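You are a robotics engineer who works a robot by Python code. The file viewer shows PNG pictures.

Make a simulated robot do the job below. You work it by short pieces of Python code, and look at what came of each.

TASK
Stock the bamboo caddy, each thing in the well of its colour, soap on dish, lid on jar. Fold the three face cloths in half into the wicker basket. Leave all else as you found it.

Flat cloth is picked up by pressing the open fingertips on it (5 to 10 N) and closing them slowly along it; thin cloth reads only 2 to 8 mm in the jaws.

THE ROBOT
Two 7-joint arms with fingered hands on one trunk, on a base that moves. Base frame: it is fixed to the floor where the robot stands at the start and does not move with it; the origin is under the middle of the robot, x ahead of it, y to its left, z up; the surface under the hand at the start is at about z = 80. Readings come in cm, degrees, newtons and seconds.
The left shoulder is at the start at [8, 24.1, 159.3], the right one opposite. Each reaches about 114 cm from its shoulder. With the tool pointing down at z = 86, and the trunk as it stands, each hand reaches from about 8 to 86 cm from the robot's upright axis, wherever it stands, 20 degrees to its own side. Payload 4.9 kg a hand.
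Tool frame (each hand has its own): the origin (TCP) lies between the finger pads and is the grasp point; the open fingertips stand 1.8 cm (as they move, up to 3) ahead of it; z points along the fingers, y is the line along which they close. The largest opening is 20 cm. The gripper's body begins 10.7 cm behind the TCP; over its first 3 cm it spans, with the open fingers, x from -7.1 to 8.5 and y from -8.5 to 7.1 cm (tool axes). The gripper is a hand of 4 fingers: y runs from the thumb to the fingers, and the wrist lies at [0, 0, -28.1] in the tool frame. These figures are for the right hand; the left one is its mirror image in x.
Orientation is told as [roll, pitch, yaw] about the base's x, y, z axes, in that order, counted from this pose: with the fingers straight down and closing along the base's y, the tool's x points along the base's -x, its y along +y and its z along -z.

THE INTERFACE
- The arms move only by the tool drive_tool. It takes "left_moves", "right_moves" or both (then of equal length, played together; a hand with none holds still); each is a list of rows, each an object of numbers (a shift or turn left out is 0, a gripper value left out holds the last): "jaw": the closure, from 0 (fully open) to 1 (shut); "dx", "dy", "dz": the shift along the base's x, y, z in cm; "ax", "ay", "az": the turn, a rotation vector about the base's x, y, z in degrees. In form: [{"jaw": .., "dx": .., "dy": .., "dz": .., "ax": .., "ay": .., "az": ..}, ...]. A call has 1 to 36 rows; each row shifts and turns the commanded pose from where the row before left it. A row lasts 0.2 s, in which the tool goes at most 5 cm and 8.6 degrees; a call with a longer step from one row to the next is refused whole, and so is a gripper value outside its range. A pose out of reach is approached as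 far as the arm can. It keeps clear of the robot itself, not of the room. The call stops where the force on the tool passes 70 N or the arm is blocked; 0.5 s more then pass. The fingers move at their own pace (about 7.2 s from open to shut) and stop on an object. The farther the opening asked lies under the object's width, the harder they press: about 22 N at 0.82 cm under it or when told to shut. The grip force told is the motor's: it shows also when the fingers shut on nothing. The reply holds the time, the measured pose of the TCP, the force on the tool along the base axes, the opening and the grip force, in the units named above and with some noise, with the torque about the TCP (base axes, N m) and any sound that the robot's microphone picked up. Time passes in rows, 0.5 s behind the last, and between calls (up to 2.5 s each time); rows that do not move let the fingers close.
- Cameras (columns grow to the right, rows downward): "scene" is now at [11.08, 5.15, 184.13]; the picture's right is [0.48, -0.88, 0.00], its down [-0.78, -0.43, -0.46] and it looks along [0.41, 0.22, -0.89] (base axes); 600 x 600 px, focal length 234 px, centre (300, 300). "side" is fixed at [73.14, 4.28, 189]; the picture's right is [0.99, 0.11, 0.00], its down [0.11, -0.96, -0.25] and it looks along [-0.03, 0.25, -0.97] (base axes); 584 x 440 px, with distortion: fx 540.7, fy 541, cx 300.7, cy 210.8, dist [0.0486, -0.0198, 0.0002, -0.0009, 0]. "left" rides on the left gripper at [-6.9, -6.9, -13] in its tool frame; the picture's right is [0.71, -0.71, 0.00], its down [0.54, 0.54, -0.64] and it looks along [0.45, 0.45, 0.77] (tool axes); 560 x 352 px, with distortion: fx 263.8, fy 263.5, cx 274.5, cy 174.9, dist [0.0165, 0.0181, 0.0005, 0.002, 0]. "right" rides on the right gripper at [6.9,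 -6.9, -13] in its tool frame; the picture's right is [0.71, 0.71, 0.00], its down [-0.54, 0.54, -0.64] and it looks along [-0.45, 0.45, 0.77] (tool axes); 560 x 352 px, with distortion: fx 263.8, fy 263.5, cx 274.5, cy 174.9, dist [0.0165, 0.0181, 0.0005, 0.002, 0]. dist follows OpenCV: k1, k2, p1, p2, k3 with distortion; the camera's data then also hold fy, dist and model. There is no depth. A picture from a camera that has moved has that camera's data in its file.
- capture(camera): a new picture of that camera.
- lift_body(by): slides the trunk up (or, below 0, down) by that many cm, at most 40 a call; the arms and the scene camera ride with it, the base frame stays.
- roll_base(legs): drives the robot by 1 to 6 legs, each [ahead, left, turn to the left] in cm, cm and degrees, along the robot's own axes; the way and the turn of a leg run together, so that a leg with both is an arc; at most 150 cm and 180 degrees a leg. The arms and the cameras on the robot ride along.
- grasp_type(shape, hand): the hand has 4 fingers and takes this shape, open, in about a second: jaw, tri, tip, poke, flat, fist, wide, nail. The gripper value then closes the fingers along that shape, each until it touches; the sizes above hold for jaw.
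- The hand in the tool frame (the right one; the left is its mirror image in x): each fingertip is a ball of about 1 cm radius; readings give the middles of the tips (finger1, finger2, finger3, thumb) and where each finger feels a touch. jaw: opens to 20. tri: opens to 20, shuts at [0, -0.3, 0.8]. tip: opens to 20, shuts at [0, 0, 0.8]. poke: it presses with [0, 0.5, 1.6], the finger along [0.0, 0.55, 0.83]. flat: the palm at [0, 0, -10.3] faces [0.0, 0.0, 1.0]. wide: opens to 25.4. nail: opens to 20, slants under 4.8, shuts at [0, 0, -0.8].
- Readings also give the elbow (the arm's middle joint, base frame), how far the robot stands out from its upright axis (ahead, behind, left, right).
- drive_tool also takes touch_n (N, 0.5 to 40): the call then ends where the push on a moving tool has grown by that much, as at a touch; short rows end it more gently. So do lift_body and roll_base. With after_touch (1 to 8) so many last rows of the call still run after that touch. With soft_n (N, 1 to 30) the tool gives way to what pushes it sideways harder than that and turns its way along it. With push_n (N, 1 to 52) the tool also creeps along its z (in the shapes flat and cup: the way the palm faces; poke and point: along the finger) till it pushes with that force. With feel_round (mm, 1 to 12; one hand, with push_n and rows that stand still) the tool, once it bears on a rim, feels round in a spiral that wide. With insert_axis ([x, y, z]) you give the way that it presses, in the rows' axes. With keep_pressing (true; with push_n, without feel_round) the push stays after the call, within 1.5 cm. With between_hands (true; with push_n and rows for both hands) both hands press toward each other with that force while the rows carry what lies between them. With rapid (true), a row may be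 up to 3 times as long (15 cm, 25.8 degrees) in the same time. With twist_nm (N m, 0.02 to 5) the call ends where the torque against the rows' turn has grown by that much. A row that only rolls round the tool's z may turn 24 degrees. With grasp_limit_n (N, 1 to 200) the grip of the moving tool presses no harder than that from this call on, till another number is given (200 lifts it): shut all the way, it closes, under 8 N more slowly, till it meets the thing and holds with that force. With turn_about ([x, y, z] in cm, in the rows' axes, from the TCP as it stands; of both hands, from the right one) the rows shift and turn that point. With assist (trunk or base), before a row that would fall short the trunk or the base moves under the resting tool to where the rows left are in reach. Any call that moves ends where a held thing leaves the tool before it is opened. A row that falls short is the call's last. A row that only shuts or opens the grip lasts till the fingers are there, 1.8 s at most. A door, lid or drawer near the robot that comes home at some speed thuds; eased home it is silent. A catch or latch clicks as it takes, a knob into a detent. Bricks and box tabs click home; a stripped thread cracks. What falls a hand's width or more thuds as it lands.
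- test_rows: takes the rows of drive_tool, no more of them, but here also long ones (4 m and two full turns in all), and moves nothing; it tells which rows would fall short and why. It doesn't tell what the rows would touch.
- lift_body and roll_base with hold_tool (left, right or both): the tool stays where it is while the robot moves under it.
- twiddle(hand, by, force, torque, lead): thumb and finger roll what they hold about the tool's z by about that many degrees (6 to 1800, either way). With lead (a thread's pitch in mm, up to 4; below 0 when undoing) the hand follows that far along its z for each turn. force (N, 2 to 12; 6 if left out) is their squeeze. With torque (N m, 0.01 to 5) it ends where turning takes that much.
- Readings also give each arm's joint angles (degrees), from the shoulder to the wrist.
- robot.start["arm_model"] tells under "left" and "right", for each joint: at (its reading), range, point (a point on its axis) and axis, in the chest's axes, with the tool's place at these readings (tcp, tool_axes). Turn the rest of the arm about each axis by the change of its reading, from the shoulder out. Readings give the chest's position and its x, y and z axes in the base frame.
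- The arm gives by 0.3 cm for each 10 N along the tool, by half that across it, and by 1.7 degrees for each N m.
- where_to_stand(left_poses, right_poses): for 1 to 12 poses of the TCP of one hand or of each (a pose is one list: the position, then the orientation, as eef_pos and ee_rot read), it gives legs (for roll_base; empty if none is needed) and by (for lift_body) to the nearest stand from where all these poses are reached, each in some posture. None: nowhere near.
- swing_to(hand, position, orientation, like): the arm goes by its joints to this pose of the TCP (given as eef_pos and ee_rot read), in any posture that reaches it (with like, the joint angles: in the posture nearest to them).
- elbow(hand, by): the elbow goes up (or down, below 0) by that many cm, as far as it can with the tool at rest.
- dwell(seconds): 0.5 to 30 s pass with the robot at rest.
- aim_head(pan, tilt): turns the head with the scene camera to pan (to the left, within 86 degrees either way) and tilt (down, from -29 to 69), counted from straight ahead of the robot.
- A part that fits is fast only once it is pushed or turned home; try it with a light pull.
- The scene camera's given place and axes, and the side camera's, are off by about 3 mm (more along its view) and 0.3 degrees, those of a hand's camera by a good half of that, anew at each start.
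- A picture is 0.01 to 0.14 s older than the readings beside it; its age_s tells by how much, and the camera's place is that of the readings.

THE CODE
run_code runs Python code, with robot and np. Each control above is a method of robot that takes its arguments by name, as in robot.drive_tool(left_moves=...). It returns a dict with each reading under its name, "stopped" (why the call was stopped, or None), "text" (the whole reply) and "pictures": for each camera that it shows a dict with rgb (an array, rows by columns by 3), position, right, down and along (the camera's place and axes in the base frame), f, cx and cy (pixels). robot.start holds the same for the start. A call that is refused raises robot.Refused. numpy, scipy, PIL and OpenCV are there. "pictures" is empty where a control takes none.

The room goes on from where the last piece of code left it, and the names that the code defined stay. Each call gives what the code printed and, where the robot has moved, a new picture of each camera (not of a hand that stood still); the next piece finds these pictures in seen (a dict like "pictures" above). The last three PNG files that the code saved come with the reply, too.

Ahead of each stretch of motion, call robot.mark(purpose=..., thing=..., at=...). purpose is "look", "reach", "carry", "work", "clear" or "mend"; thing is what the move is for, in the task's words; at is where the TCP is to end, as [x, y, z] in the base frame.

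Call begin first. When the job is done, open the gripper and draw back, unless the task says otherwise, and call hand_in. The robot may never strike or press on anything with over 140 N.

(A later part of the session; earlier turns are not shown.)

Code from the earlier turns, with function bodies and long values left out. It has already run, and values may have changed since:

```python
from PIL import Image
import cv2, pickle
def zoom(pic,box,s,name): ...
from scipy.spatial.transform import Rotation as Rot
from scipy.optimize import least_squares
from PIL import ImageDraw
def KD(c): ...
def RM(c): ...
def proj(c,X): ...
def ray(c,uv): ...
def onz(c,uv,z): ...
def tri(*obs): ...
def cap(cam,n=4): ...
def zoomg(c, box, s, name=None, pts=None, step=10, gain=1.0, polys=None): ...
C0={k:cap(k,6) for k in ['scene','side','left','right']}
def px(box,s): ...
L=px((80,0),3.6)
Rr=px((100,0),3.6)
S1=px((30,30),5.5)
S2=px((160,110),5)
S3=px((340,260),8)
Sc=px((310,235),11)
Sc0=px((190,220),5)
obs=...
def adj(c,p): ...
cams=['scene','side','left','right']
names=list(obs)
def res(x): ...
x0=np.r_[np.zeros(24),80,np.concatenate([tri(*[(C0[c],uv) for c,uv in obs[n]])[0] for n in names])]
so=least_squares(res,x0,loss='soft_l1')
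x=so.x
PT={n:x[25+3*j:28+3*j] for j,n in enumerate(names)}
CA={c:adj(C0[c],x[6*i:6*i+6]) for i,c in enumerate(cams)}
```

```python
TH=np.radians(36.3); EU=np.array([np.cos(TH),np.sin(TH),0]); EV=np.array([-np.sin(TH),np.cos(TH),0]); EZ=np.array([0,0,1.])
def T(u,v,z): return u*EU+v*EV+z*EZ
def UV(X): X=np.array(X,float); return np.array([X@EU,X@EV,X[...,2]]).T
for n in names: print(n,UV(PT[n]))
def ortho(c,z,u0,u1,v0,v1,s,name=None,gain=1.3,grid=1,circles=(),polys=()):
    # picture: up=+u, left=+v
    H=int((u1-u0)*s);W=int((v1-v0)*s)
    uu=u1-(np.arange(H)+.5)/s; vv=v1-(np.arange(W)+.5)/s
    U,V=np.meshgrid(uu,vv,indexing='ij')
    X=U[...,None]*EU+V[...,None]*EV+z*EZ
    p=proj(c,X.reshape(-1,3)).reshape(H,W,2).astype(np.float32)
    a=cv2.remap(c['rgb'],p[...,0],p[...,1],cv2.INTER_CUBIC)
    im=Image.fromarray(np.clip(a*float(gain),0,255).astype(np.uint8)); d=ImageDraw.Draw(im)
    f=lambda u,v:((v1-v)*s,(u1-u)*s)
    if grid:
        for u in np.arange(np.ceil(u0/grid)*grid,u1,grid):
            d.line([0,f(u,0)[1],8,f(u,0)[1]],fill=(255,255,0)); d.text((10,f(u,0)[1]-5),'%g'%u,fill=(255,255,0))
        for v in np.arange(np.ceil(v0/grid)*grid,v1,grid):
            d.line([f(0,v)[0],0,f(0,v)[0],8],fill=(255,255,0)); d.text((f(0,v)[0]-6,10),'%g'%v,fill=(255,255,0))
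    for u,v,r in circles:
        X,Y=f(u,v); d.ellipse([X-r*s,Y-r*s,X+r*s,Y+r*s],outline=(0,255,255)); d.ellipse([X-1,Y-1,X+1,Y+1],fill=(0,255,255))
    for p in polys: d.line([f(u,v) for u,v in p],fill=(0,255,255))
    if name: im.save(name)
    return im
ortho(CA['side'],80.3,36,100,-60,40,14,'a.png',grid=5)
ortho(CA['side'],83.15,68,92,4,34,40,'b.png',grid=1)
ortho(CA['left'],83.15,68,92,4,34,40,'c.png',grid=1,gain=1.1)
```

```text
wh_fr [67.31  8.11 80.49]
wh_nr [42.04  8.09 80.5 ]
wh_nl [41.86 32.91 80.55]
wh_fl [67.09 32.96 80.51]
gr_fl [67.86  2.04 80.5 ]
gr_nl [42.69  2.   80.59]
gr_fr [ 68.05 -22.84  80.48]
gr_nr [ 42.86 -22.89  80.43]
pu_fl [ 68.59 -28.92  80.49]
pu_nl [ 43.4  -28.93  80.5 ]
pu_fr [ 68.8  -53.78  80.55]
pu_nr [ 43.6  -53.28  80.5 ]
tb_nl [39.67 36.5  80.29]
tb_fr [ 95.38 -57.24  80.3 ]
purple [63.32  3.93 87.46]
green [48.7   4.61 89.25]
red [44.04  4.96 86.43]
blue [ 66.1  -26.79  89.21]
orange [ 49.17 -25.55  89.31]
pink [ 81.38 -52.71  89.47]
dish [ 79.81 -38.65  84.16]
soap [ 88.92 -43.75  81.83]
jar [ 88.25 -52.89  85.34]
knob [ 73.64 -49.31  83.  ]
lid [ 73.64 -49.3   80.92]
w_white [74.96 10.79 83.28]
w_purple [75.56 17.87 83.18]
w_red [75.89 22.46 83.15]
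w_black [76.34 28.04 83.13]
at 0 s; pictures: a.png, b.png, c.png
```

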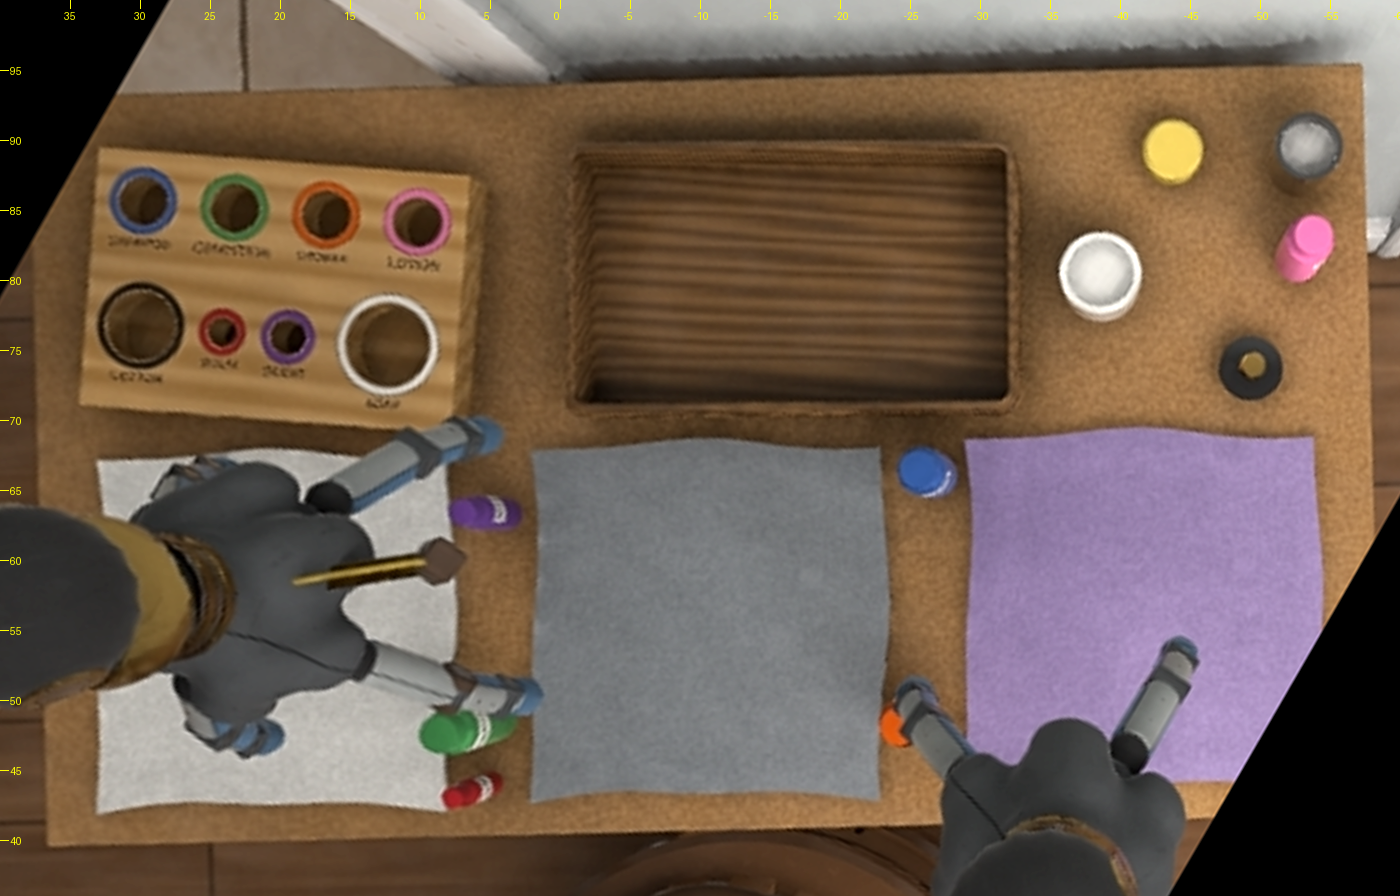

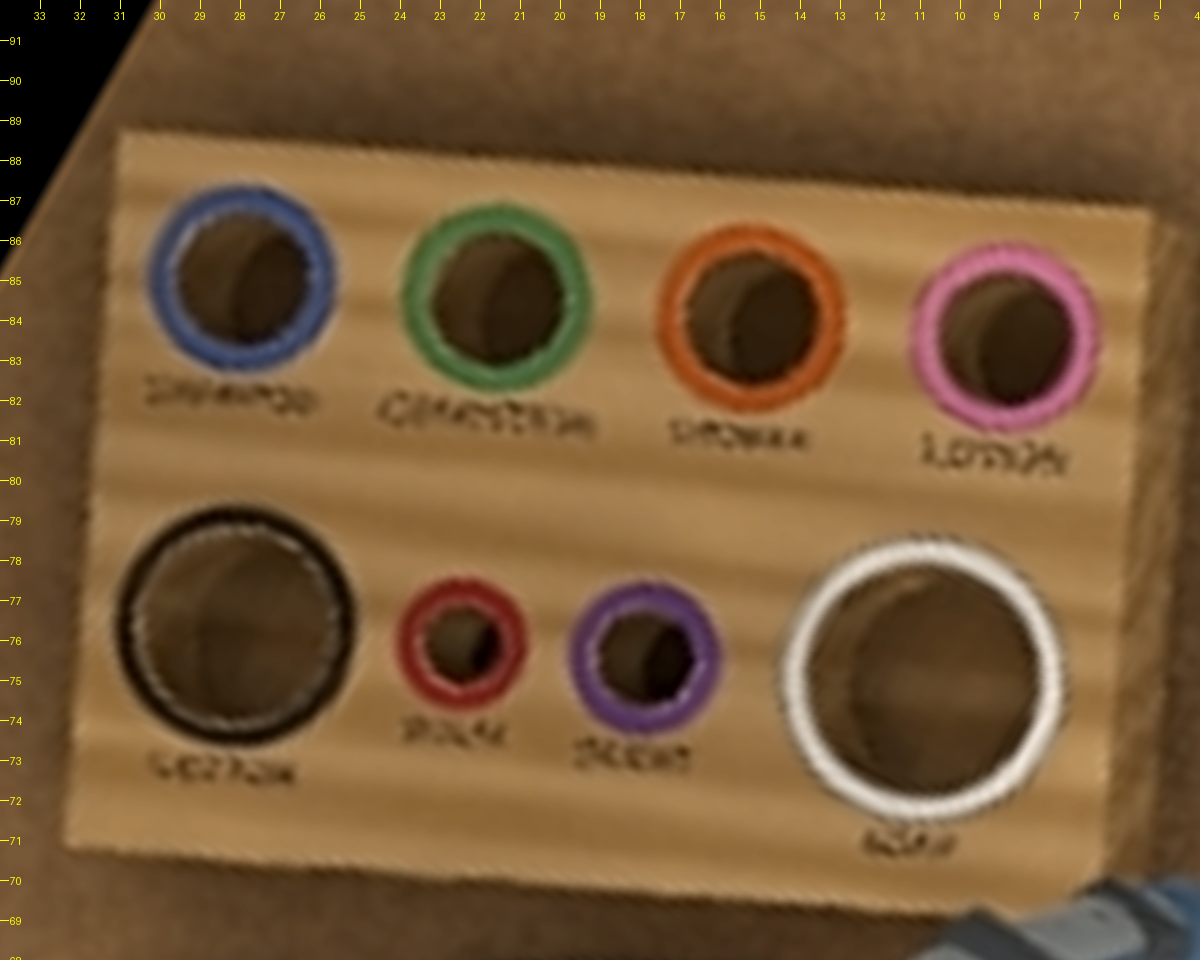

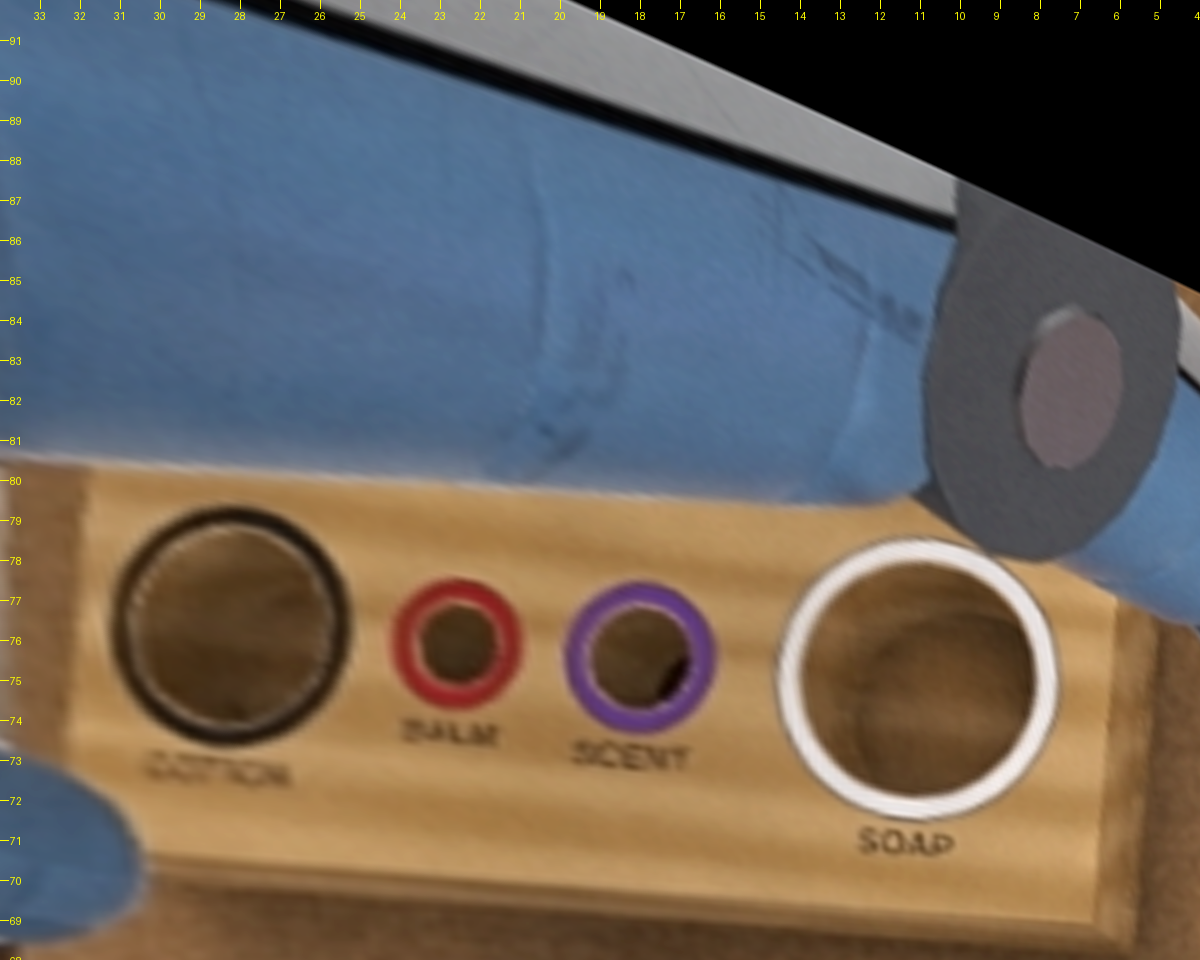

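```python
def circ(X,r,n=48):
    a=np.linspace(0,2*np.pi,n); return np.array(X)+r*np.c_[np.cos(a),np.sin(a),0*a]
def samp(c,X):
    p=proj(c,X.reshape(-1,3)).astype(np.float32)
    return cv2.remap(c['rgb'].astype(np.float32),p[None,:,0],p[None,:,1],cv2.INTER_CUBIC)[0].reshape(X.shape[:-1]+(3,))
def fitedge(c,X,r,w=.35,it=3,arc=None,n=60,fixr=False):
    X=np.array(X,float); a=np.linspace(0,2*np.pi,n,endpoint=False) if arc is None else np.radians(np.linspace(arc[0],arc[1],n))
    D=np.c_[np.cos(a),np.sin(a),0*a]
    for i in range(it):
        t=np.linspace(-w,w,41); G=X+(r+t)[None,:,None]*D[:,None,:]
        I=samp(c,G); g=np.linalg.norm(np.gradient(cv2.GaussianBlur(I,(7,1),1.5),axis=1),axis=2)
        k=g.argmax(1); Pp=G[np.arange(n),k]
        if fixr:
            s=least_squares(lambda p:np.hypot(Pp[:,0]-p[0],Pp[:,1]-p[1])-r,[X[0],X[1]],loss='cauchy',f_scale=.04); X[:2]=s.x
        else:
            s=least_squares(lambda p:np.hypot(Pp[:,0]-p[0],Pp[:,1]-p[1])-p[2],[X[0],X[1],r],loss='cauchy',f_scale=.04); X[:2]=s.x[:2]; r=s.x[2]
        w*=.75
    return X,r,np.median(abs(s.fun))
W0={'blue':(85.05,27.95,2.35),'green':(84.55,21.55,2.35),'orange':(84.05,15.2,2.35),'pink':(83.55,8.8,2.35),'black':(76.35,28.1,3.0),'red':(75.9,22.45,1.65),'purple':(75.55,17.85,1.9),'white':(75,10.85,3.5)}
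WELL={}
for k,(u,v,r) in W0.items():
    X,ro,e=fitedge(CA['side'],T(u,v,83.15),r); X2,ri,e2=fitedge(CA['side'],X,r-.62,w=.25)
    s='%s side %s ro %.2f %.3f | in %s %.2f'%(k,UV(X),ro,e,UV(X2),ri); WELL[k]=X
    if u<80:
        X,ro,e=fitedge(CA['left'],T(u,v,83.15),r); X2,ri,e2=fitedge(CA['left'],X,r-.6,w=.25); s+=' || left %s %.2f in %.2f'%(UV(X),ro,ri)
    print(s)
for k,r,cs in [('dish',2.75,['side','right']),('soap',2.1,['side','right']),('jar',2.25,['side']),('lid',2.25,['side','right']),('knob',.9,['side']),('pink',1.3,['side']),('blue',1.3,['side','right']),('orange',1.3,['right']),('green',1.3,['left']),('red',.7,['left']),('purple',.9,['left'])]:
    for c in cs:
        X,ro,e=fitedge(CA[c],PT[k],r,w=.3); print(k,c,UV(X),round(ro,2),round(e,3))
def cyl(c,X,z0,z1,r): return [proj(c,circ([X[0],X[1],z],r)) for z in (z0,z1)]
po=cyl(CA['left'],PT['green'],80.3,87.6,1.55)+cyl(CA['left'],PT['red'],80.3,85,.9)+cyl(CA['left'],PT['purple'],80.3,86,1.2)
zoomg(CA['left'],(200,25,430,135),6,'a.png',polys=po)
po=cyl(CA['right'],PT['orange'],80.3,87.6,1.55)+cyl(CA['right'],PT['blue'],80.3,87.6,1.55)+cyl(CA['right'],PT['dish'],80.3,84.15,2.75)+cyl(CA['right'],PT['soap'],80.3,81.9,2.1)
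zoomg(CA['right'],(160,80,400,275),5.5,'b.png',polys=po)
zoomg(CA['scene'],(170,60,470,300),4,'c.png',step=20)
```

```text
blue side [85.03 27.92 83.15] ro 2.35 0.017 | in [85.01 27.91 83.15] 1.64
green side [84.54 21.58 83.15] ro 2.38 0.027 | in [84.51 21.55 83.15] 1.67
orange side [84.01 15.23 83.15] ro 2.38 0.022 | in [84.04 15.21 83.15] 1.68
pink side [83.56  8.85 83.15] ro 2.17 0.026 | in [83.53  8.86 83.15] 1.71
black side [76.32 28.1  83.15] ro 3.00 0.017 | in [76.31 28.1  83.15] 2.61 || left [76.32 28.24 83.15] 3.00 in 2.59
red side [75.91 22.45 83.15] ro 1.64 0.015 | in [75.87 22.43 83.15] 0.96 || left [75.89 22.57 83.15] 1.64 in 0.96
purple side [75.53 17.87 83.15] ro 1.91 0.017 | in [75.53 17.86 83.15] 1.18 || left [75.55 18.   83.15] 1.90 in 1.23
white side [74.99 10.92 83.15] ro 3.44 0.018 | in [75.   10.92 83.15] 2.96 || left [75.01 11.04 83.15] 3.45 in 2.96
dish side [ 79.84 -38.65  84.16] 2.81 0.021
dish right [ 79.82 -38.62  84.16] 2.85 0.044
soap side [ 88.88 -43.76  81.83] 2.08 0.032
soap right [ 89.22 -43.73  81.83] 2.2 0.054
jar side [ 88.36 -53.07  85.34] 2.1 0.051
lid side [ 73.61 -49.29  80.92] 2.28 0.02
lid right [ 73.59 -49.21  80.92] 2.39 0.063
knob side [ 73.64 -49.29  83.  ] 0.86 0.023
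pink side [ 81.4  -52.67  89.47] 1.25 0.021
blue side [ 65.99 -27.11  89.21] 1.55 0.035
blue right [ 66.22 -26.72  89.21] 1.3 0.047
orange right [ 49.2  -25.56  89.31] 1.26 0.019
green left [48.59  4.75 89.25] 1.25 0.026
red left [43.92  5.06 86.43] 0.7 0.03
purple left [63.32  3.98 87.46] 0.9 0.017
at 0 s; pictures: a.png, b.png, c.png
```

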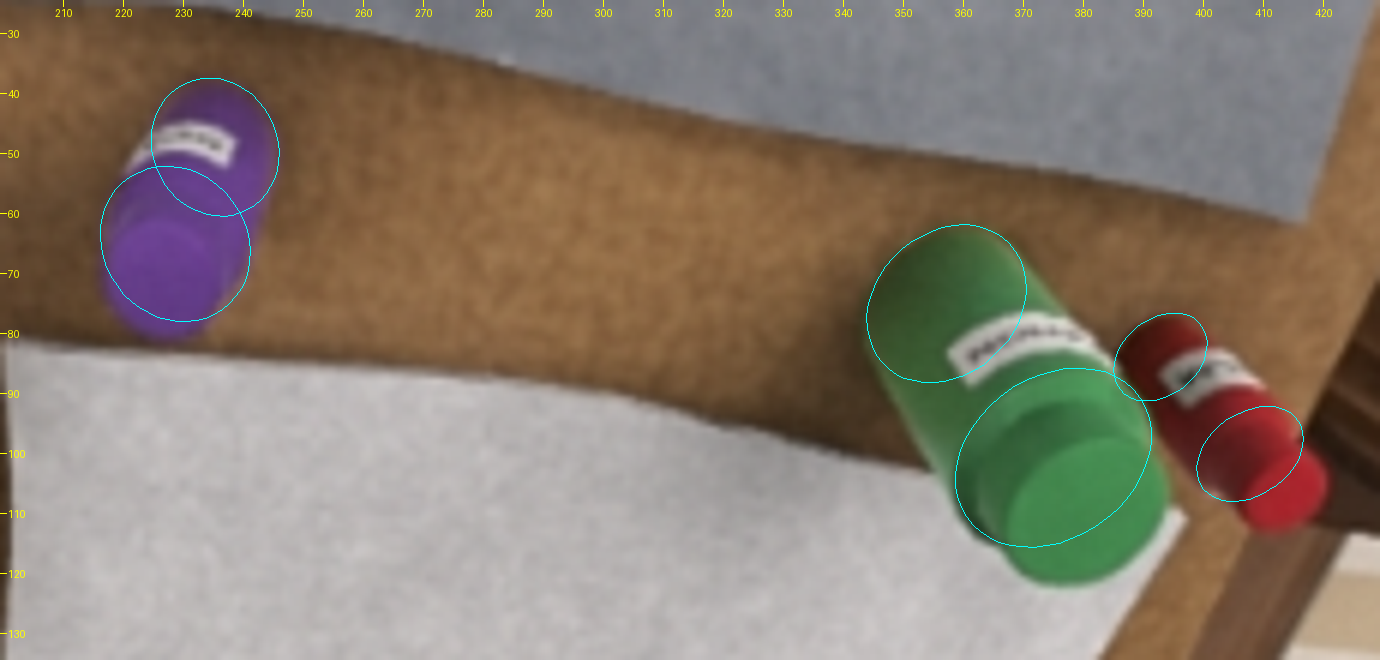

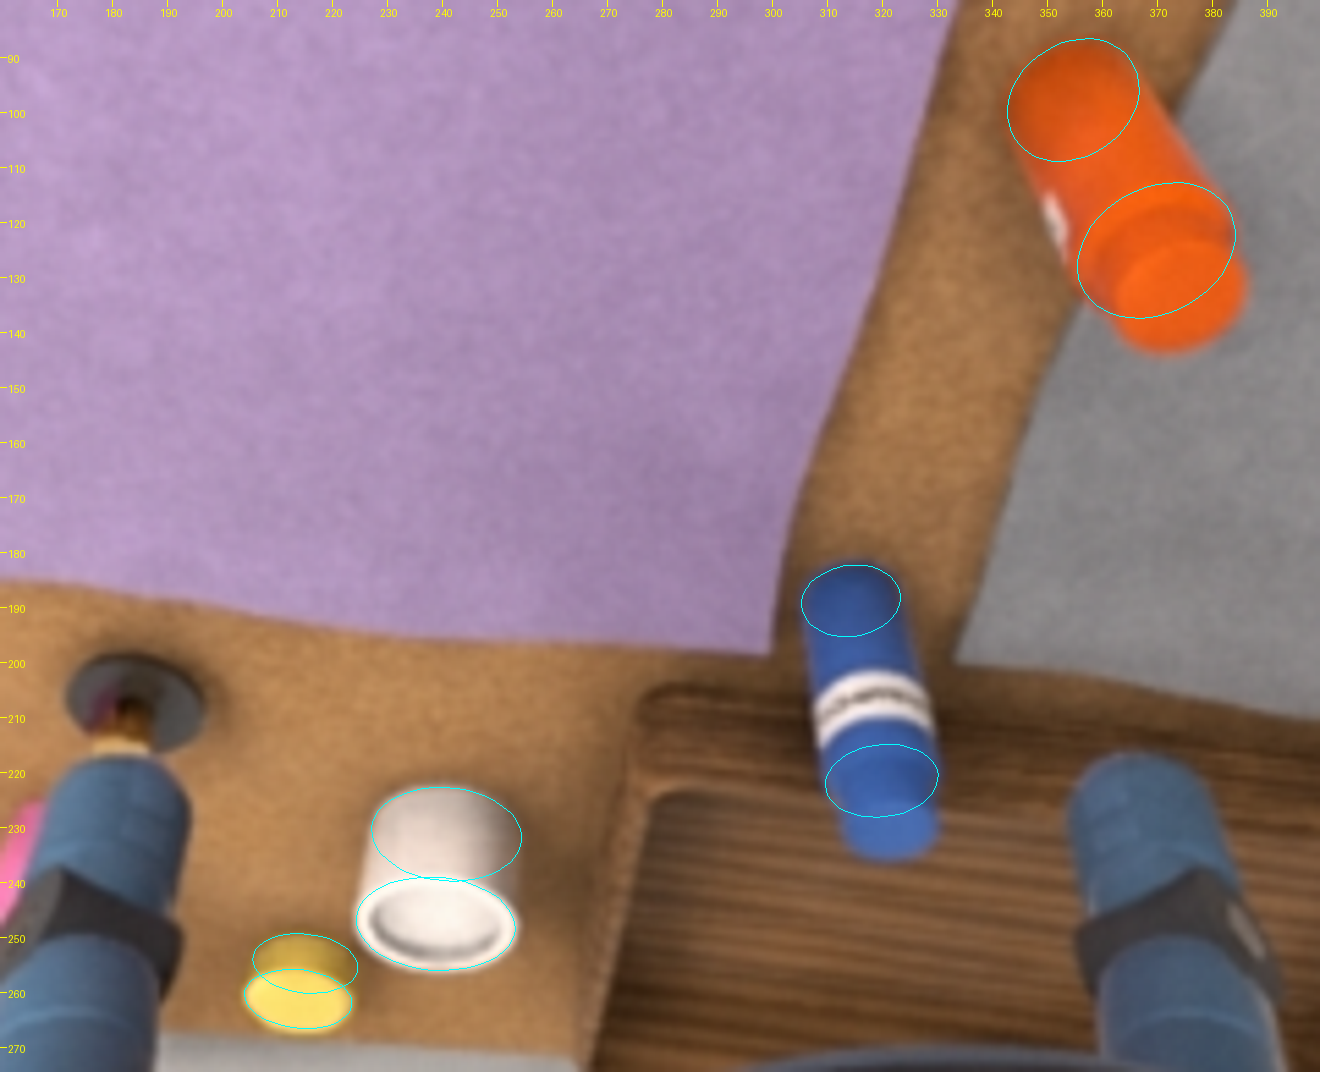

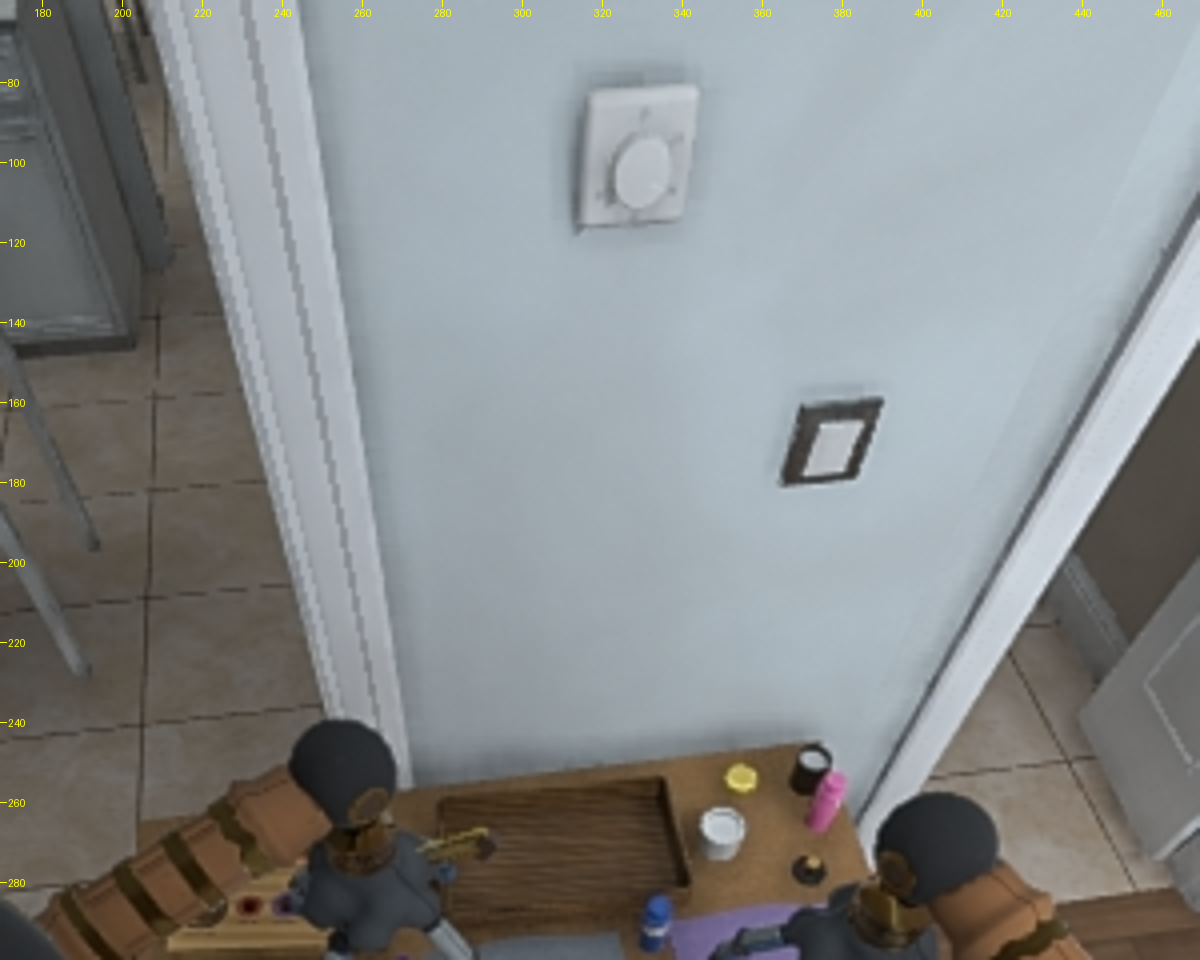

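```python
for a,b in [((543,219.5),(364.8,180.7)),((575,203),(369.5,160.3))]:
    X,e=tri((CA['side'],a),(CA['scene'],b)); print('switch',UV(X),e)
for p in [(442,381),(453,380),(446,374),(497,440),(455,402)]: print('floor',p,UV(onz(CA['side'],p,0)))
# door frame edges: vertical lines seen in both cameras
def vline(o1,o2):
    A=[];b=[]
    for c,uv in (o1,o2):
        d=ray(c,uv)[0]; n=np.array([-d[1],d[0]]); A.append(n); b.append(n@c['position'][:2])
    return UV(np.r_[np.linalg.solve(A,b),0])
print('left frame right edge',vline((CA['side'],(361,2)),(CA['scene'],(246,62))))
print('left frame left edge',vline((CA['side'],(328,2)),(CA['scene'],(210,62))))
for z in (30,40,50,60): print(z,[np.hypot(*onz(CA['side'],p,z)[:2]).round(1) for p in [(60,238),(120,255),(160,320),(150,370)]])
Image.fromarray(CA['scene']['rgb']).resize((1200,1200),Image.BICUBIC).save('a.png')
zoomg(CA['side'],(380,150,584,440),4,'b.png',step=20)
```

```text
switch [ 97.   -41.42 120.32] [array([-0.1,  0.9]), array([-0.2, -0.2])]
switch [ 97.09 -41.3  128.74] [array([ 0.1, -0.9]), array([0.2, 0.1])]
floor (442, 381) [ 97.51 -71.75   0.  ]
floor (453, 380) [100.85 -73.28   0.  ]
floor (446, 374) [ 99.9  -70.57   0.  ]
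floor (497, 440) [102.75 -95.38   0.  ]
floor (455, 402) [ 97.54 -79.27   0.  ]
left frame right edge [95.48  0.32  0.  ]
left frame left edge [95.6   9.38  0.  ]
30 [np.float64(28.8), np.float64(30.9), np.float64(33.3), np.float64(32.4)]
40 [np.float64(27.4), np.float64(31.9), np.float64(35.8), np.float64(34.9)]
50 [np.float64(26.9), np.float64(33.4), np.float64(38.2), np.float64(37.4)]
60 [np.float64(27.3), np.float64(35.2), np.float64(40.7), np.float64(39.9)]
at 0 s; pictures: a.png, b.png
```

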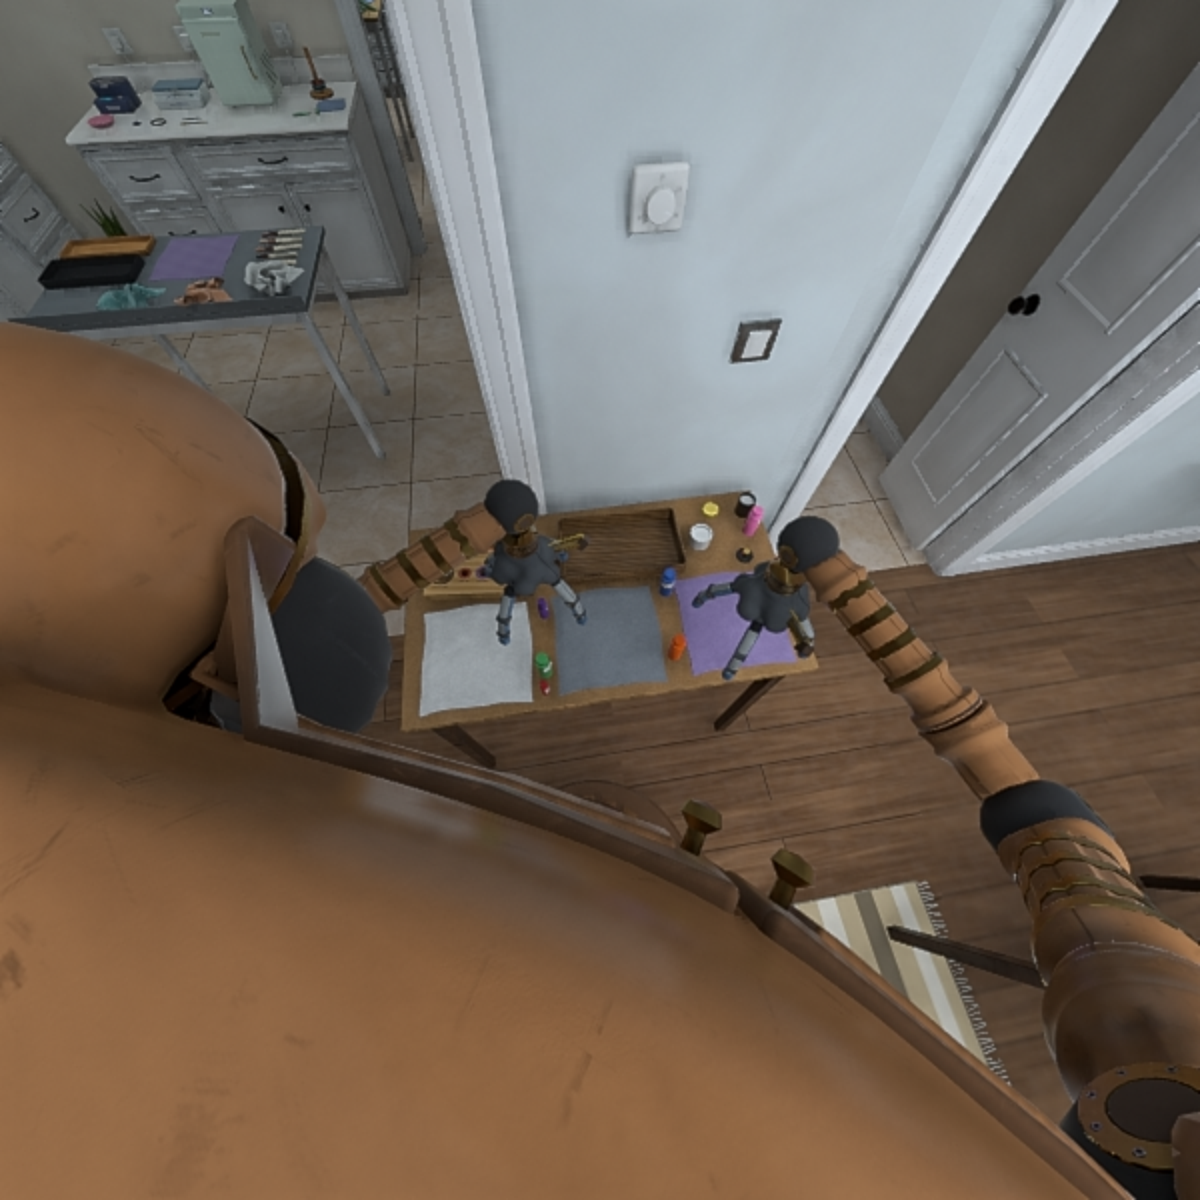

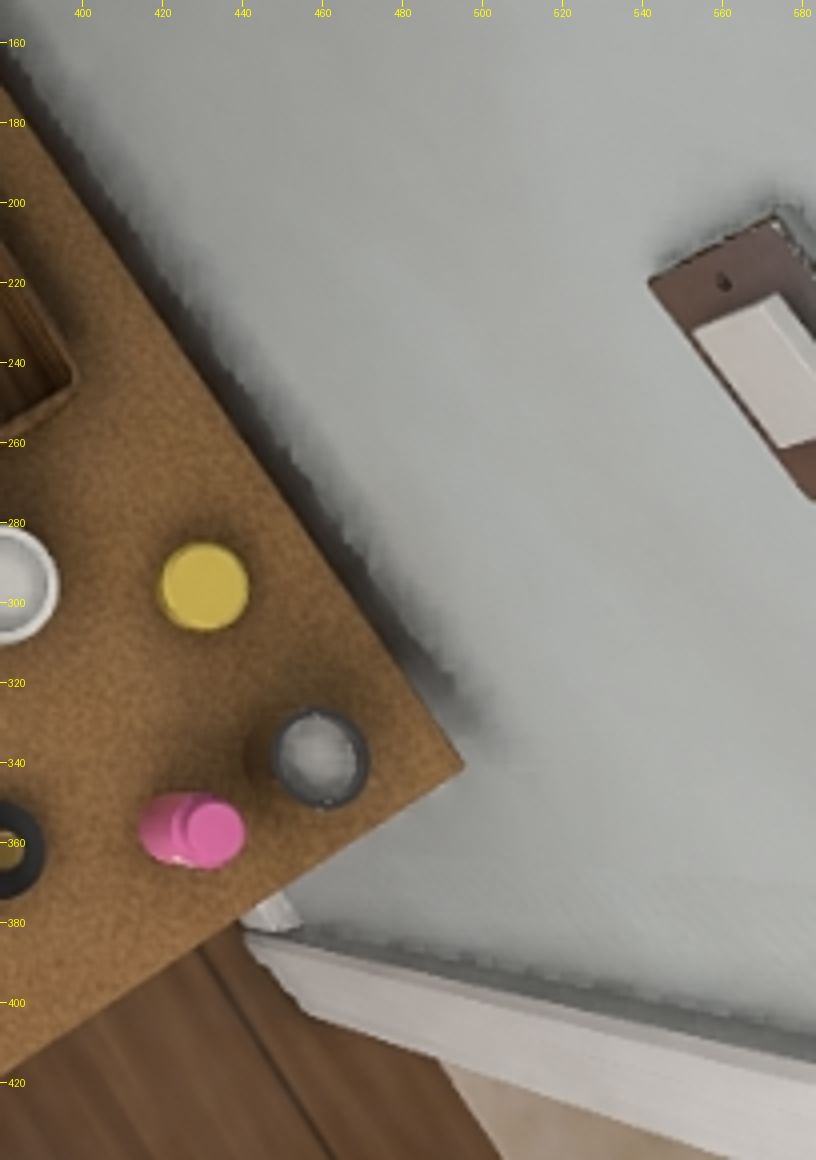

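```python
R0=np.diag([-1.,1,-1])
def Rrpy(r): return Rot.from_euler('xyz',r,degrees=True)
def tool_axes(r): return Rrpy(r).as_matrix()@R0
ST=dict(robot.start)
def pose(h,st=None):
    st=st or ST; return np.array(st[h+'_eef_pos'],float),Rrpy(st[h+'_ee_rot'])
def Y(a): return Rot.from_euler('z',a,degrees=True)
def row(dp,dR=None,jaw=None):
    r={'dx':float(dp[0]),'dy':float(dp[1]),'dz':float(dp[2])}
    if dR is not None:
        a=np.degrees(dR.as_rotvec()); r.update(ax=float(a[0]),ay=float(a[1]),az=float(a[2]))
    if jaw is not None: r['jaw']=float(np.clip(jaw,0,1))
    return r
def emu(stance,seqs):
    u,v,hd,dz=stance; o=T(u,v,0); Q=Y(-hd); kw={}
    for h,seq in seqs.items():
        p,R=pose(h); rows=[]
        for (X,yaw) in seq:
            q=Q.apply(np.array(X)-o)+np.array([-.04,-.57,-dz]); Rq=Q*(Y(yaw) if np.isscalar(yaw) else yaw)
            rows.append(row(q-p,Rq*R.inv())); p,R=q,Rq
        kw[h+'_moves']=rows
    r=robot.test_rows(**kw); return r
for st in [(12,0,37,-20),(14,0,37,-15),(12,-2,45,-20)]:
    print(st)
    r=emu(st,{'right':[(T(81.4,-52.7,96),-10),(T(81.4,-52.7,86),-10),(T(88.3,-52.9,85),-10),(T(88.3,-52.9,96),-10),(T(83.5,8.8,96),-10),(T(76.3,28,96),-10),(T(76.3,28,85),-10)],'left':[(T(50,50,100),-10)]*7})
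    print(r['text'])
    r=emu(st,{'left':[(T(48.7,4.6,96),-10),(T(44,5,85),-10),(T(66,-26.8,96),-10),(T(66,-26.8,86),-10),(T(49,-25.5,86),-10),(T(85,28,96),-10),(T(85,28,86),-10)],'right':[(T(60,-55,100),-10)]*7})
    print(r['text'])
print(r.keys())
```

```text
(12, 0, 37, -20)
every row is in reach
left fingertips at the last pose, as now bent (base frame): [[45.9, 40.8, 119.2], [46.4, 56.3, 119.2], [30.9, 56.9, 119.2], [30.4, 41.3, 119.2]]
right fingertips at the last pose, as now bent (base frame): [[57.0, 34.5, 104.2], [72.4, 34.0, 104.2], [71.8, 18.6, 104.2], [56.4, 19.1, 104.2]]
left hand would fall short: row 1, 2, 3, 4, 5, 6, 7 (row 1: the arm would meet the robot's body; short by 7.1 cm and 9.0 degrees; another posture of the arm reaches the last pose; with assist the robot looks for a place from which the rows are in reach)
left fingertips at the last pose, as now bent (base frame): [[80.6, 18.4, 105.2], [81.2, 33.9, 105.2], [65.6, 34.4, 105.2], [65.1, 18.9, 105.2]]
right fingertips at the last pose, as now bent (base frame): [[39.7, -48.3, 119.2], [55.1, -48.8, 119.2], [54.5, -64.2, 119.2], [39.0, -63.7, 119.2]]
(14, 0, 37, -15)
every row is in reach
left fingertips at the last pose, as now bent (base frame): [[43.9, 40.8, 114.2], [44.4, 56.4, 114.2], [28.9, 56.9, 114.2], [28.4, 41.3, 114.2]]
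right fingertips at the last pose, as now bent (base frame): [[55.0, 34.6, 99.2], [70.4, 34.0, 99.2], [69.8, 18.6, 99.2], [54.4, 19.1, 99.2]]
left hand would fall short: row 1, 2, 3 (row 1: joint 1, 6 at its end (1 is at the shoulder); short by 8.6 cm and 11.0 degrees; another posture of the arm reaches the last pose; with assist the robot looks for a place from which the rows are in reach)
left fingertips at the last pose, as now bent (base frame): [[78.6, 18.4, 100.2], [79.2, 34.0, 100.2], [63.6, 34.5, 100.2], [63.1, 18.9, 100.2]]
right fingertips at the last pose, as now bent (base frame): [[37.7, -48.2, 114.2], [53.1, -48.8, 114.2], [52.5, -64.2, 114.2], [37.0, -63.7, 114.2]]
(12, -2, 45, -20)
every row is in reach
left fingertips at the last pose, as now bent (base frame): [[51.5, 36.0, 119.2], [54.2, 51.3, 119.2], [38.9, 54.0, 119.2], [36.2, 38.6, 119.2]]
right fingertips at the last pose, as now bent (base frame): [[61.6, 28.2, 104.2], [76.8, 25.5, 104.2], [74.1, 10.3, 104.2], [58.8, 13.0, 104.2]]
left hand would fall short: row 1, 2, 3, 4, 5, 6, 7 (row 1: the arm would meet the robot's body; short by 9.3 cm and 12.0 degrees; another posture of the arm reaches the last pose; with assist the robot looks for a place from which the rows are in reach)
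left fingertips at the last pose, as now bent (base frame): [[82.8, 8.9, 105.2], [85.5, 24.2, 105.2], [70.2, 26.9, 105.2], [67.5, 11.6, 105.2]]
right fingertips at the last pose, as now bent (base frame): [[33.0, -51.4, 119.2], [48.1, -54.1, 119.2], [45.4, -69.2, 119.2], [30.2, -66.6, 119.2]]
dict_keys(['stopped', 'text', 'left hand would fall short', 'left fingertips at the last pose, as now bent (base frame)', 'right fingertips at the last pose, as now bent (base frame)', 'pictures'])
at 0 s; pictures: scene, side
```

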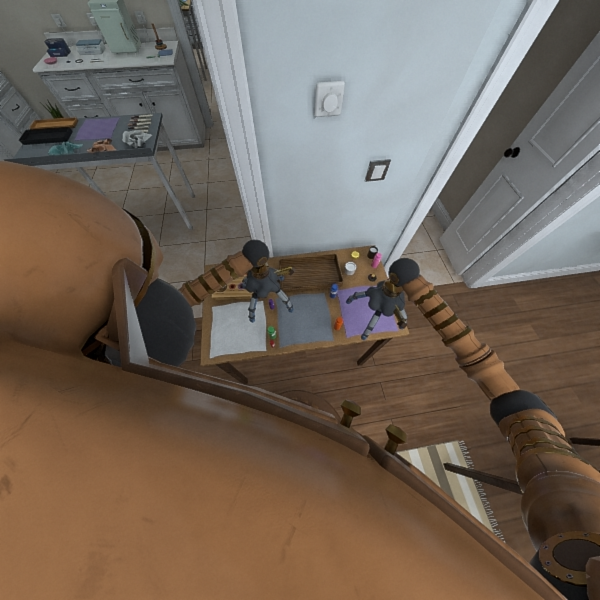

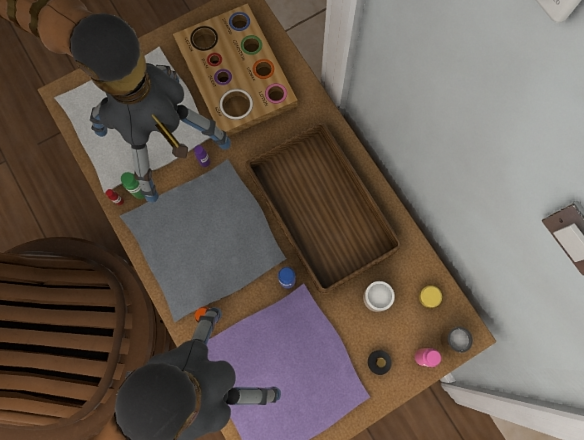

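```python
def short(r):
    o=[]
    for h in('left','right'):
        k=h+' hand would fall short'
        if k in r: o.append(h+': '+str(r[k])[:130])
    return o or 'ok'
seqR=[(T(81.4,-52.7,94),-10),(T(88.3,-52.9,85),-10),(T(88.3,-52.9,94),-10),(T(83.5,8.8,94),-10),(T(76.3,28,94),-10),(T(76.3,28,85),-10)]
def seqL(y): return [(T(58,8,96),y),(T(48.7,4.6,94),y),(T(44,5,85),y),(T(44,5,91),y),(T(85,28,94),y),(T(66,-26.8,94),y),(T(66,-26.8,86),y)]
for st in [(4,0,37,-20),(6,0,37,-25),(8,0,37,-15),(8,0,37,-20),(10,0,37,-15),(12,0,37,-10),(12,0,37,-15),(6,-3,45,-15),(8,-4,45,-15),(4,-6,52,-15)]:
    a=short(emu(st,{'right':seqR,'left':[(T(50,50,100),-10)]*len(seqR)}))
    b=short(emu(st,{'left':seqL(-13),'right':[(T(60,-55,100),-10)]*7}))
    c=short(emu(st,{'left':seqL(-103),'right':[(T(60,-55,100),-10)]*7}))
    print(st,'\n  R',a,'\n  L13',b,'\n  L103',c)
```

```text
(4, 0, 37, -20) 
  R ok 
  L13 ["left: row 3, 4, 5, 6 (row 3: the arm would meet the robot's body; short by 3.2 cm and 0.0 degrees; the last pose is in reach with the tr"] 
  L103 ["left: row 3, 4, 5, 6 (row 3: the arm would meet the robot's body; short by 3.4 cm and 0.0 degrees; the last pose is in reach with the tr"]
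(6, 0, 37, -25) 
  R ok 
  L13 ['left: row 1, 2, 3, 4, 5, 6, 7 (row 1: joint 1, 6 at its end (1 is at the shoulder); short by 19.2 cm and 25.0 degrees; another posture o'] 
  L103 ["left: row 3, 4, 5, 6 (row 3: the arm would meet the robot's body; short by 4.5 cm and 0.0 degrees; the last pose is in reach with the tr"]
(8, 0, 37, -15) 
  R ok 
  L13 ['left: row 1, 2, 3, 4, 5, 6 (row 1: joint 1, 6 at its end (1 is at the shoulder); short by 12.4 cm and 18.0 degrees; the last pose is in '] 
  L103 ["left: row 2, 3, 4, 5, 6 (row 2: the arm would meet the robot's body; short by 0.7 cm and 0.0 degrees; the last pose is in reach with the"]
(8, 0, 37, -20) 
  R ok 
  L13 ["left: row 3, 4, 5, 6 (row 3: the arm would meet the robot's body; short by 9.3 cm and 0.0 degrees; the last pose is in reach with the tr"] 
  L103 ['left: row 1, 2, 3, 4, 5, 6, 7 (row 1: joint 1, 6 at its end (1 is at the shoulder); short by 15.4 cm and 60.0 degrees; the last pose is ']
(10, 0, 37, -15) 
  R ok 
  L13 ["left: row 2, 3, 4, 5, 6 (row 2: the arm would meet the robot's body; short by 2.8 cm and 0.0 degrees; the last pose is in reach with the"] 
  L103 ["left: row 2, 3, 4, 5, 6 (row 2: the arm would meet the robot's body; short by 2.7 cm and 0.0 degrees; the last pose is in reach with the"]
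(12, 0, 37, -10) 
  R ok 
  L13 ["left: row 2, 3, 4, 5, 6 (row 2: the arm would meet the robot's body; short by 5.6 cm and 0.0 degrees; the last pose is in reach with the"] 
  L103 ["left: row 2, 3, 4, 5, 6 (row 2: the arm would meet the robot's body; short by 5.6 cm and 0.0 degrees; the last pose is in reach with the"]
(12, 0, 37, -15) 
  R ok 
  L13 ["left: row 2, 3, 4, 5, 6 (row 2: the arm would meet the robot's body; short by 4.5 cm and 0.0 degrees; the last pose is in reach with the"] 
  L103 ["left: row 2, 3, 4, 5, 6 (row 2: the arm would meet the robot's body; short by 4.5 cm and 0.0 degrees; the last pose is in reach with the"]
(6, -3, 45, -15) 
  R ok 
  L13 ["left: row 3, 4, 5, 6 (row 3: the arm would meet the robot's body; short by 7.9 cm and 0.0 degrees; the last pose is in reach with the tr"] 
  L103 ["left: row 3, 4, 5, 6 (row 3: the arm would meet the robot's body; short by 7.9 cm and 0.0 degrees; the last pose is in reach with the tr"]
(8, -4, 45, -15) 
  R ok 
  L13 ["left: row 2, 3, 4, 5, 6 (row 2: the arm would meet the robot's body; short by 0.4 cm and 0.0 degrees; the last pose is in reach with the"] 
  L103 ["left: row 3, 4, 5, 6 (row 3: the arm would meet the robot's body; short by 10.3 cm and 0.0 degrees; the last pose is in reach with the t"]
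(4, -6, 52, -15) 
  R ok 
  L13 ["left: row 3, 4, 5, 6 (row 3: the arm would meet the robot's body; short by 3.4 cm and 0.0 degrees; the last pose is in reach with the tr"] 
  L103 ["left: row 3, 4, 5, 6 (row 3: the arm would meet the robot's body; short by 3.4 cm and 0.0 degrees; the last pose is in reach with the tr"]
at 0 s; pictures: scene, side
```

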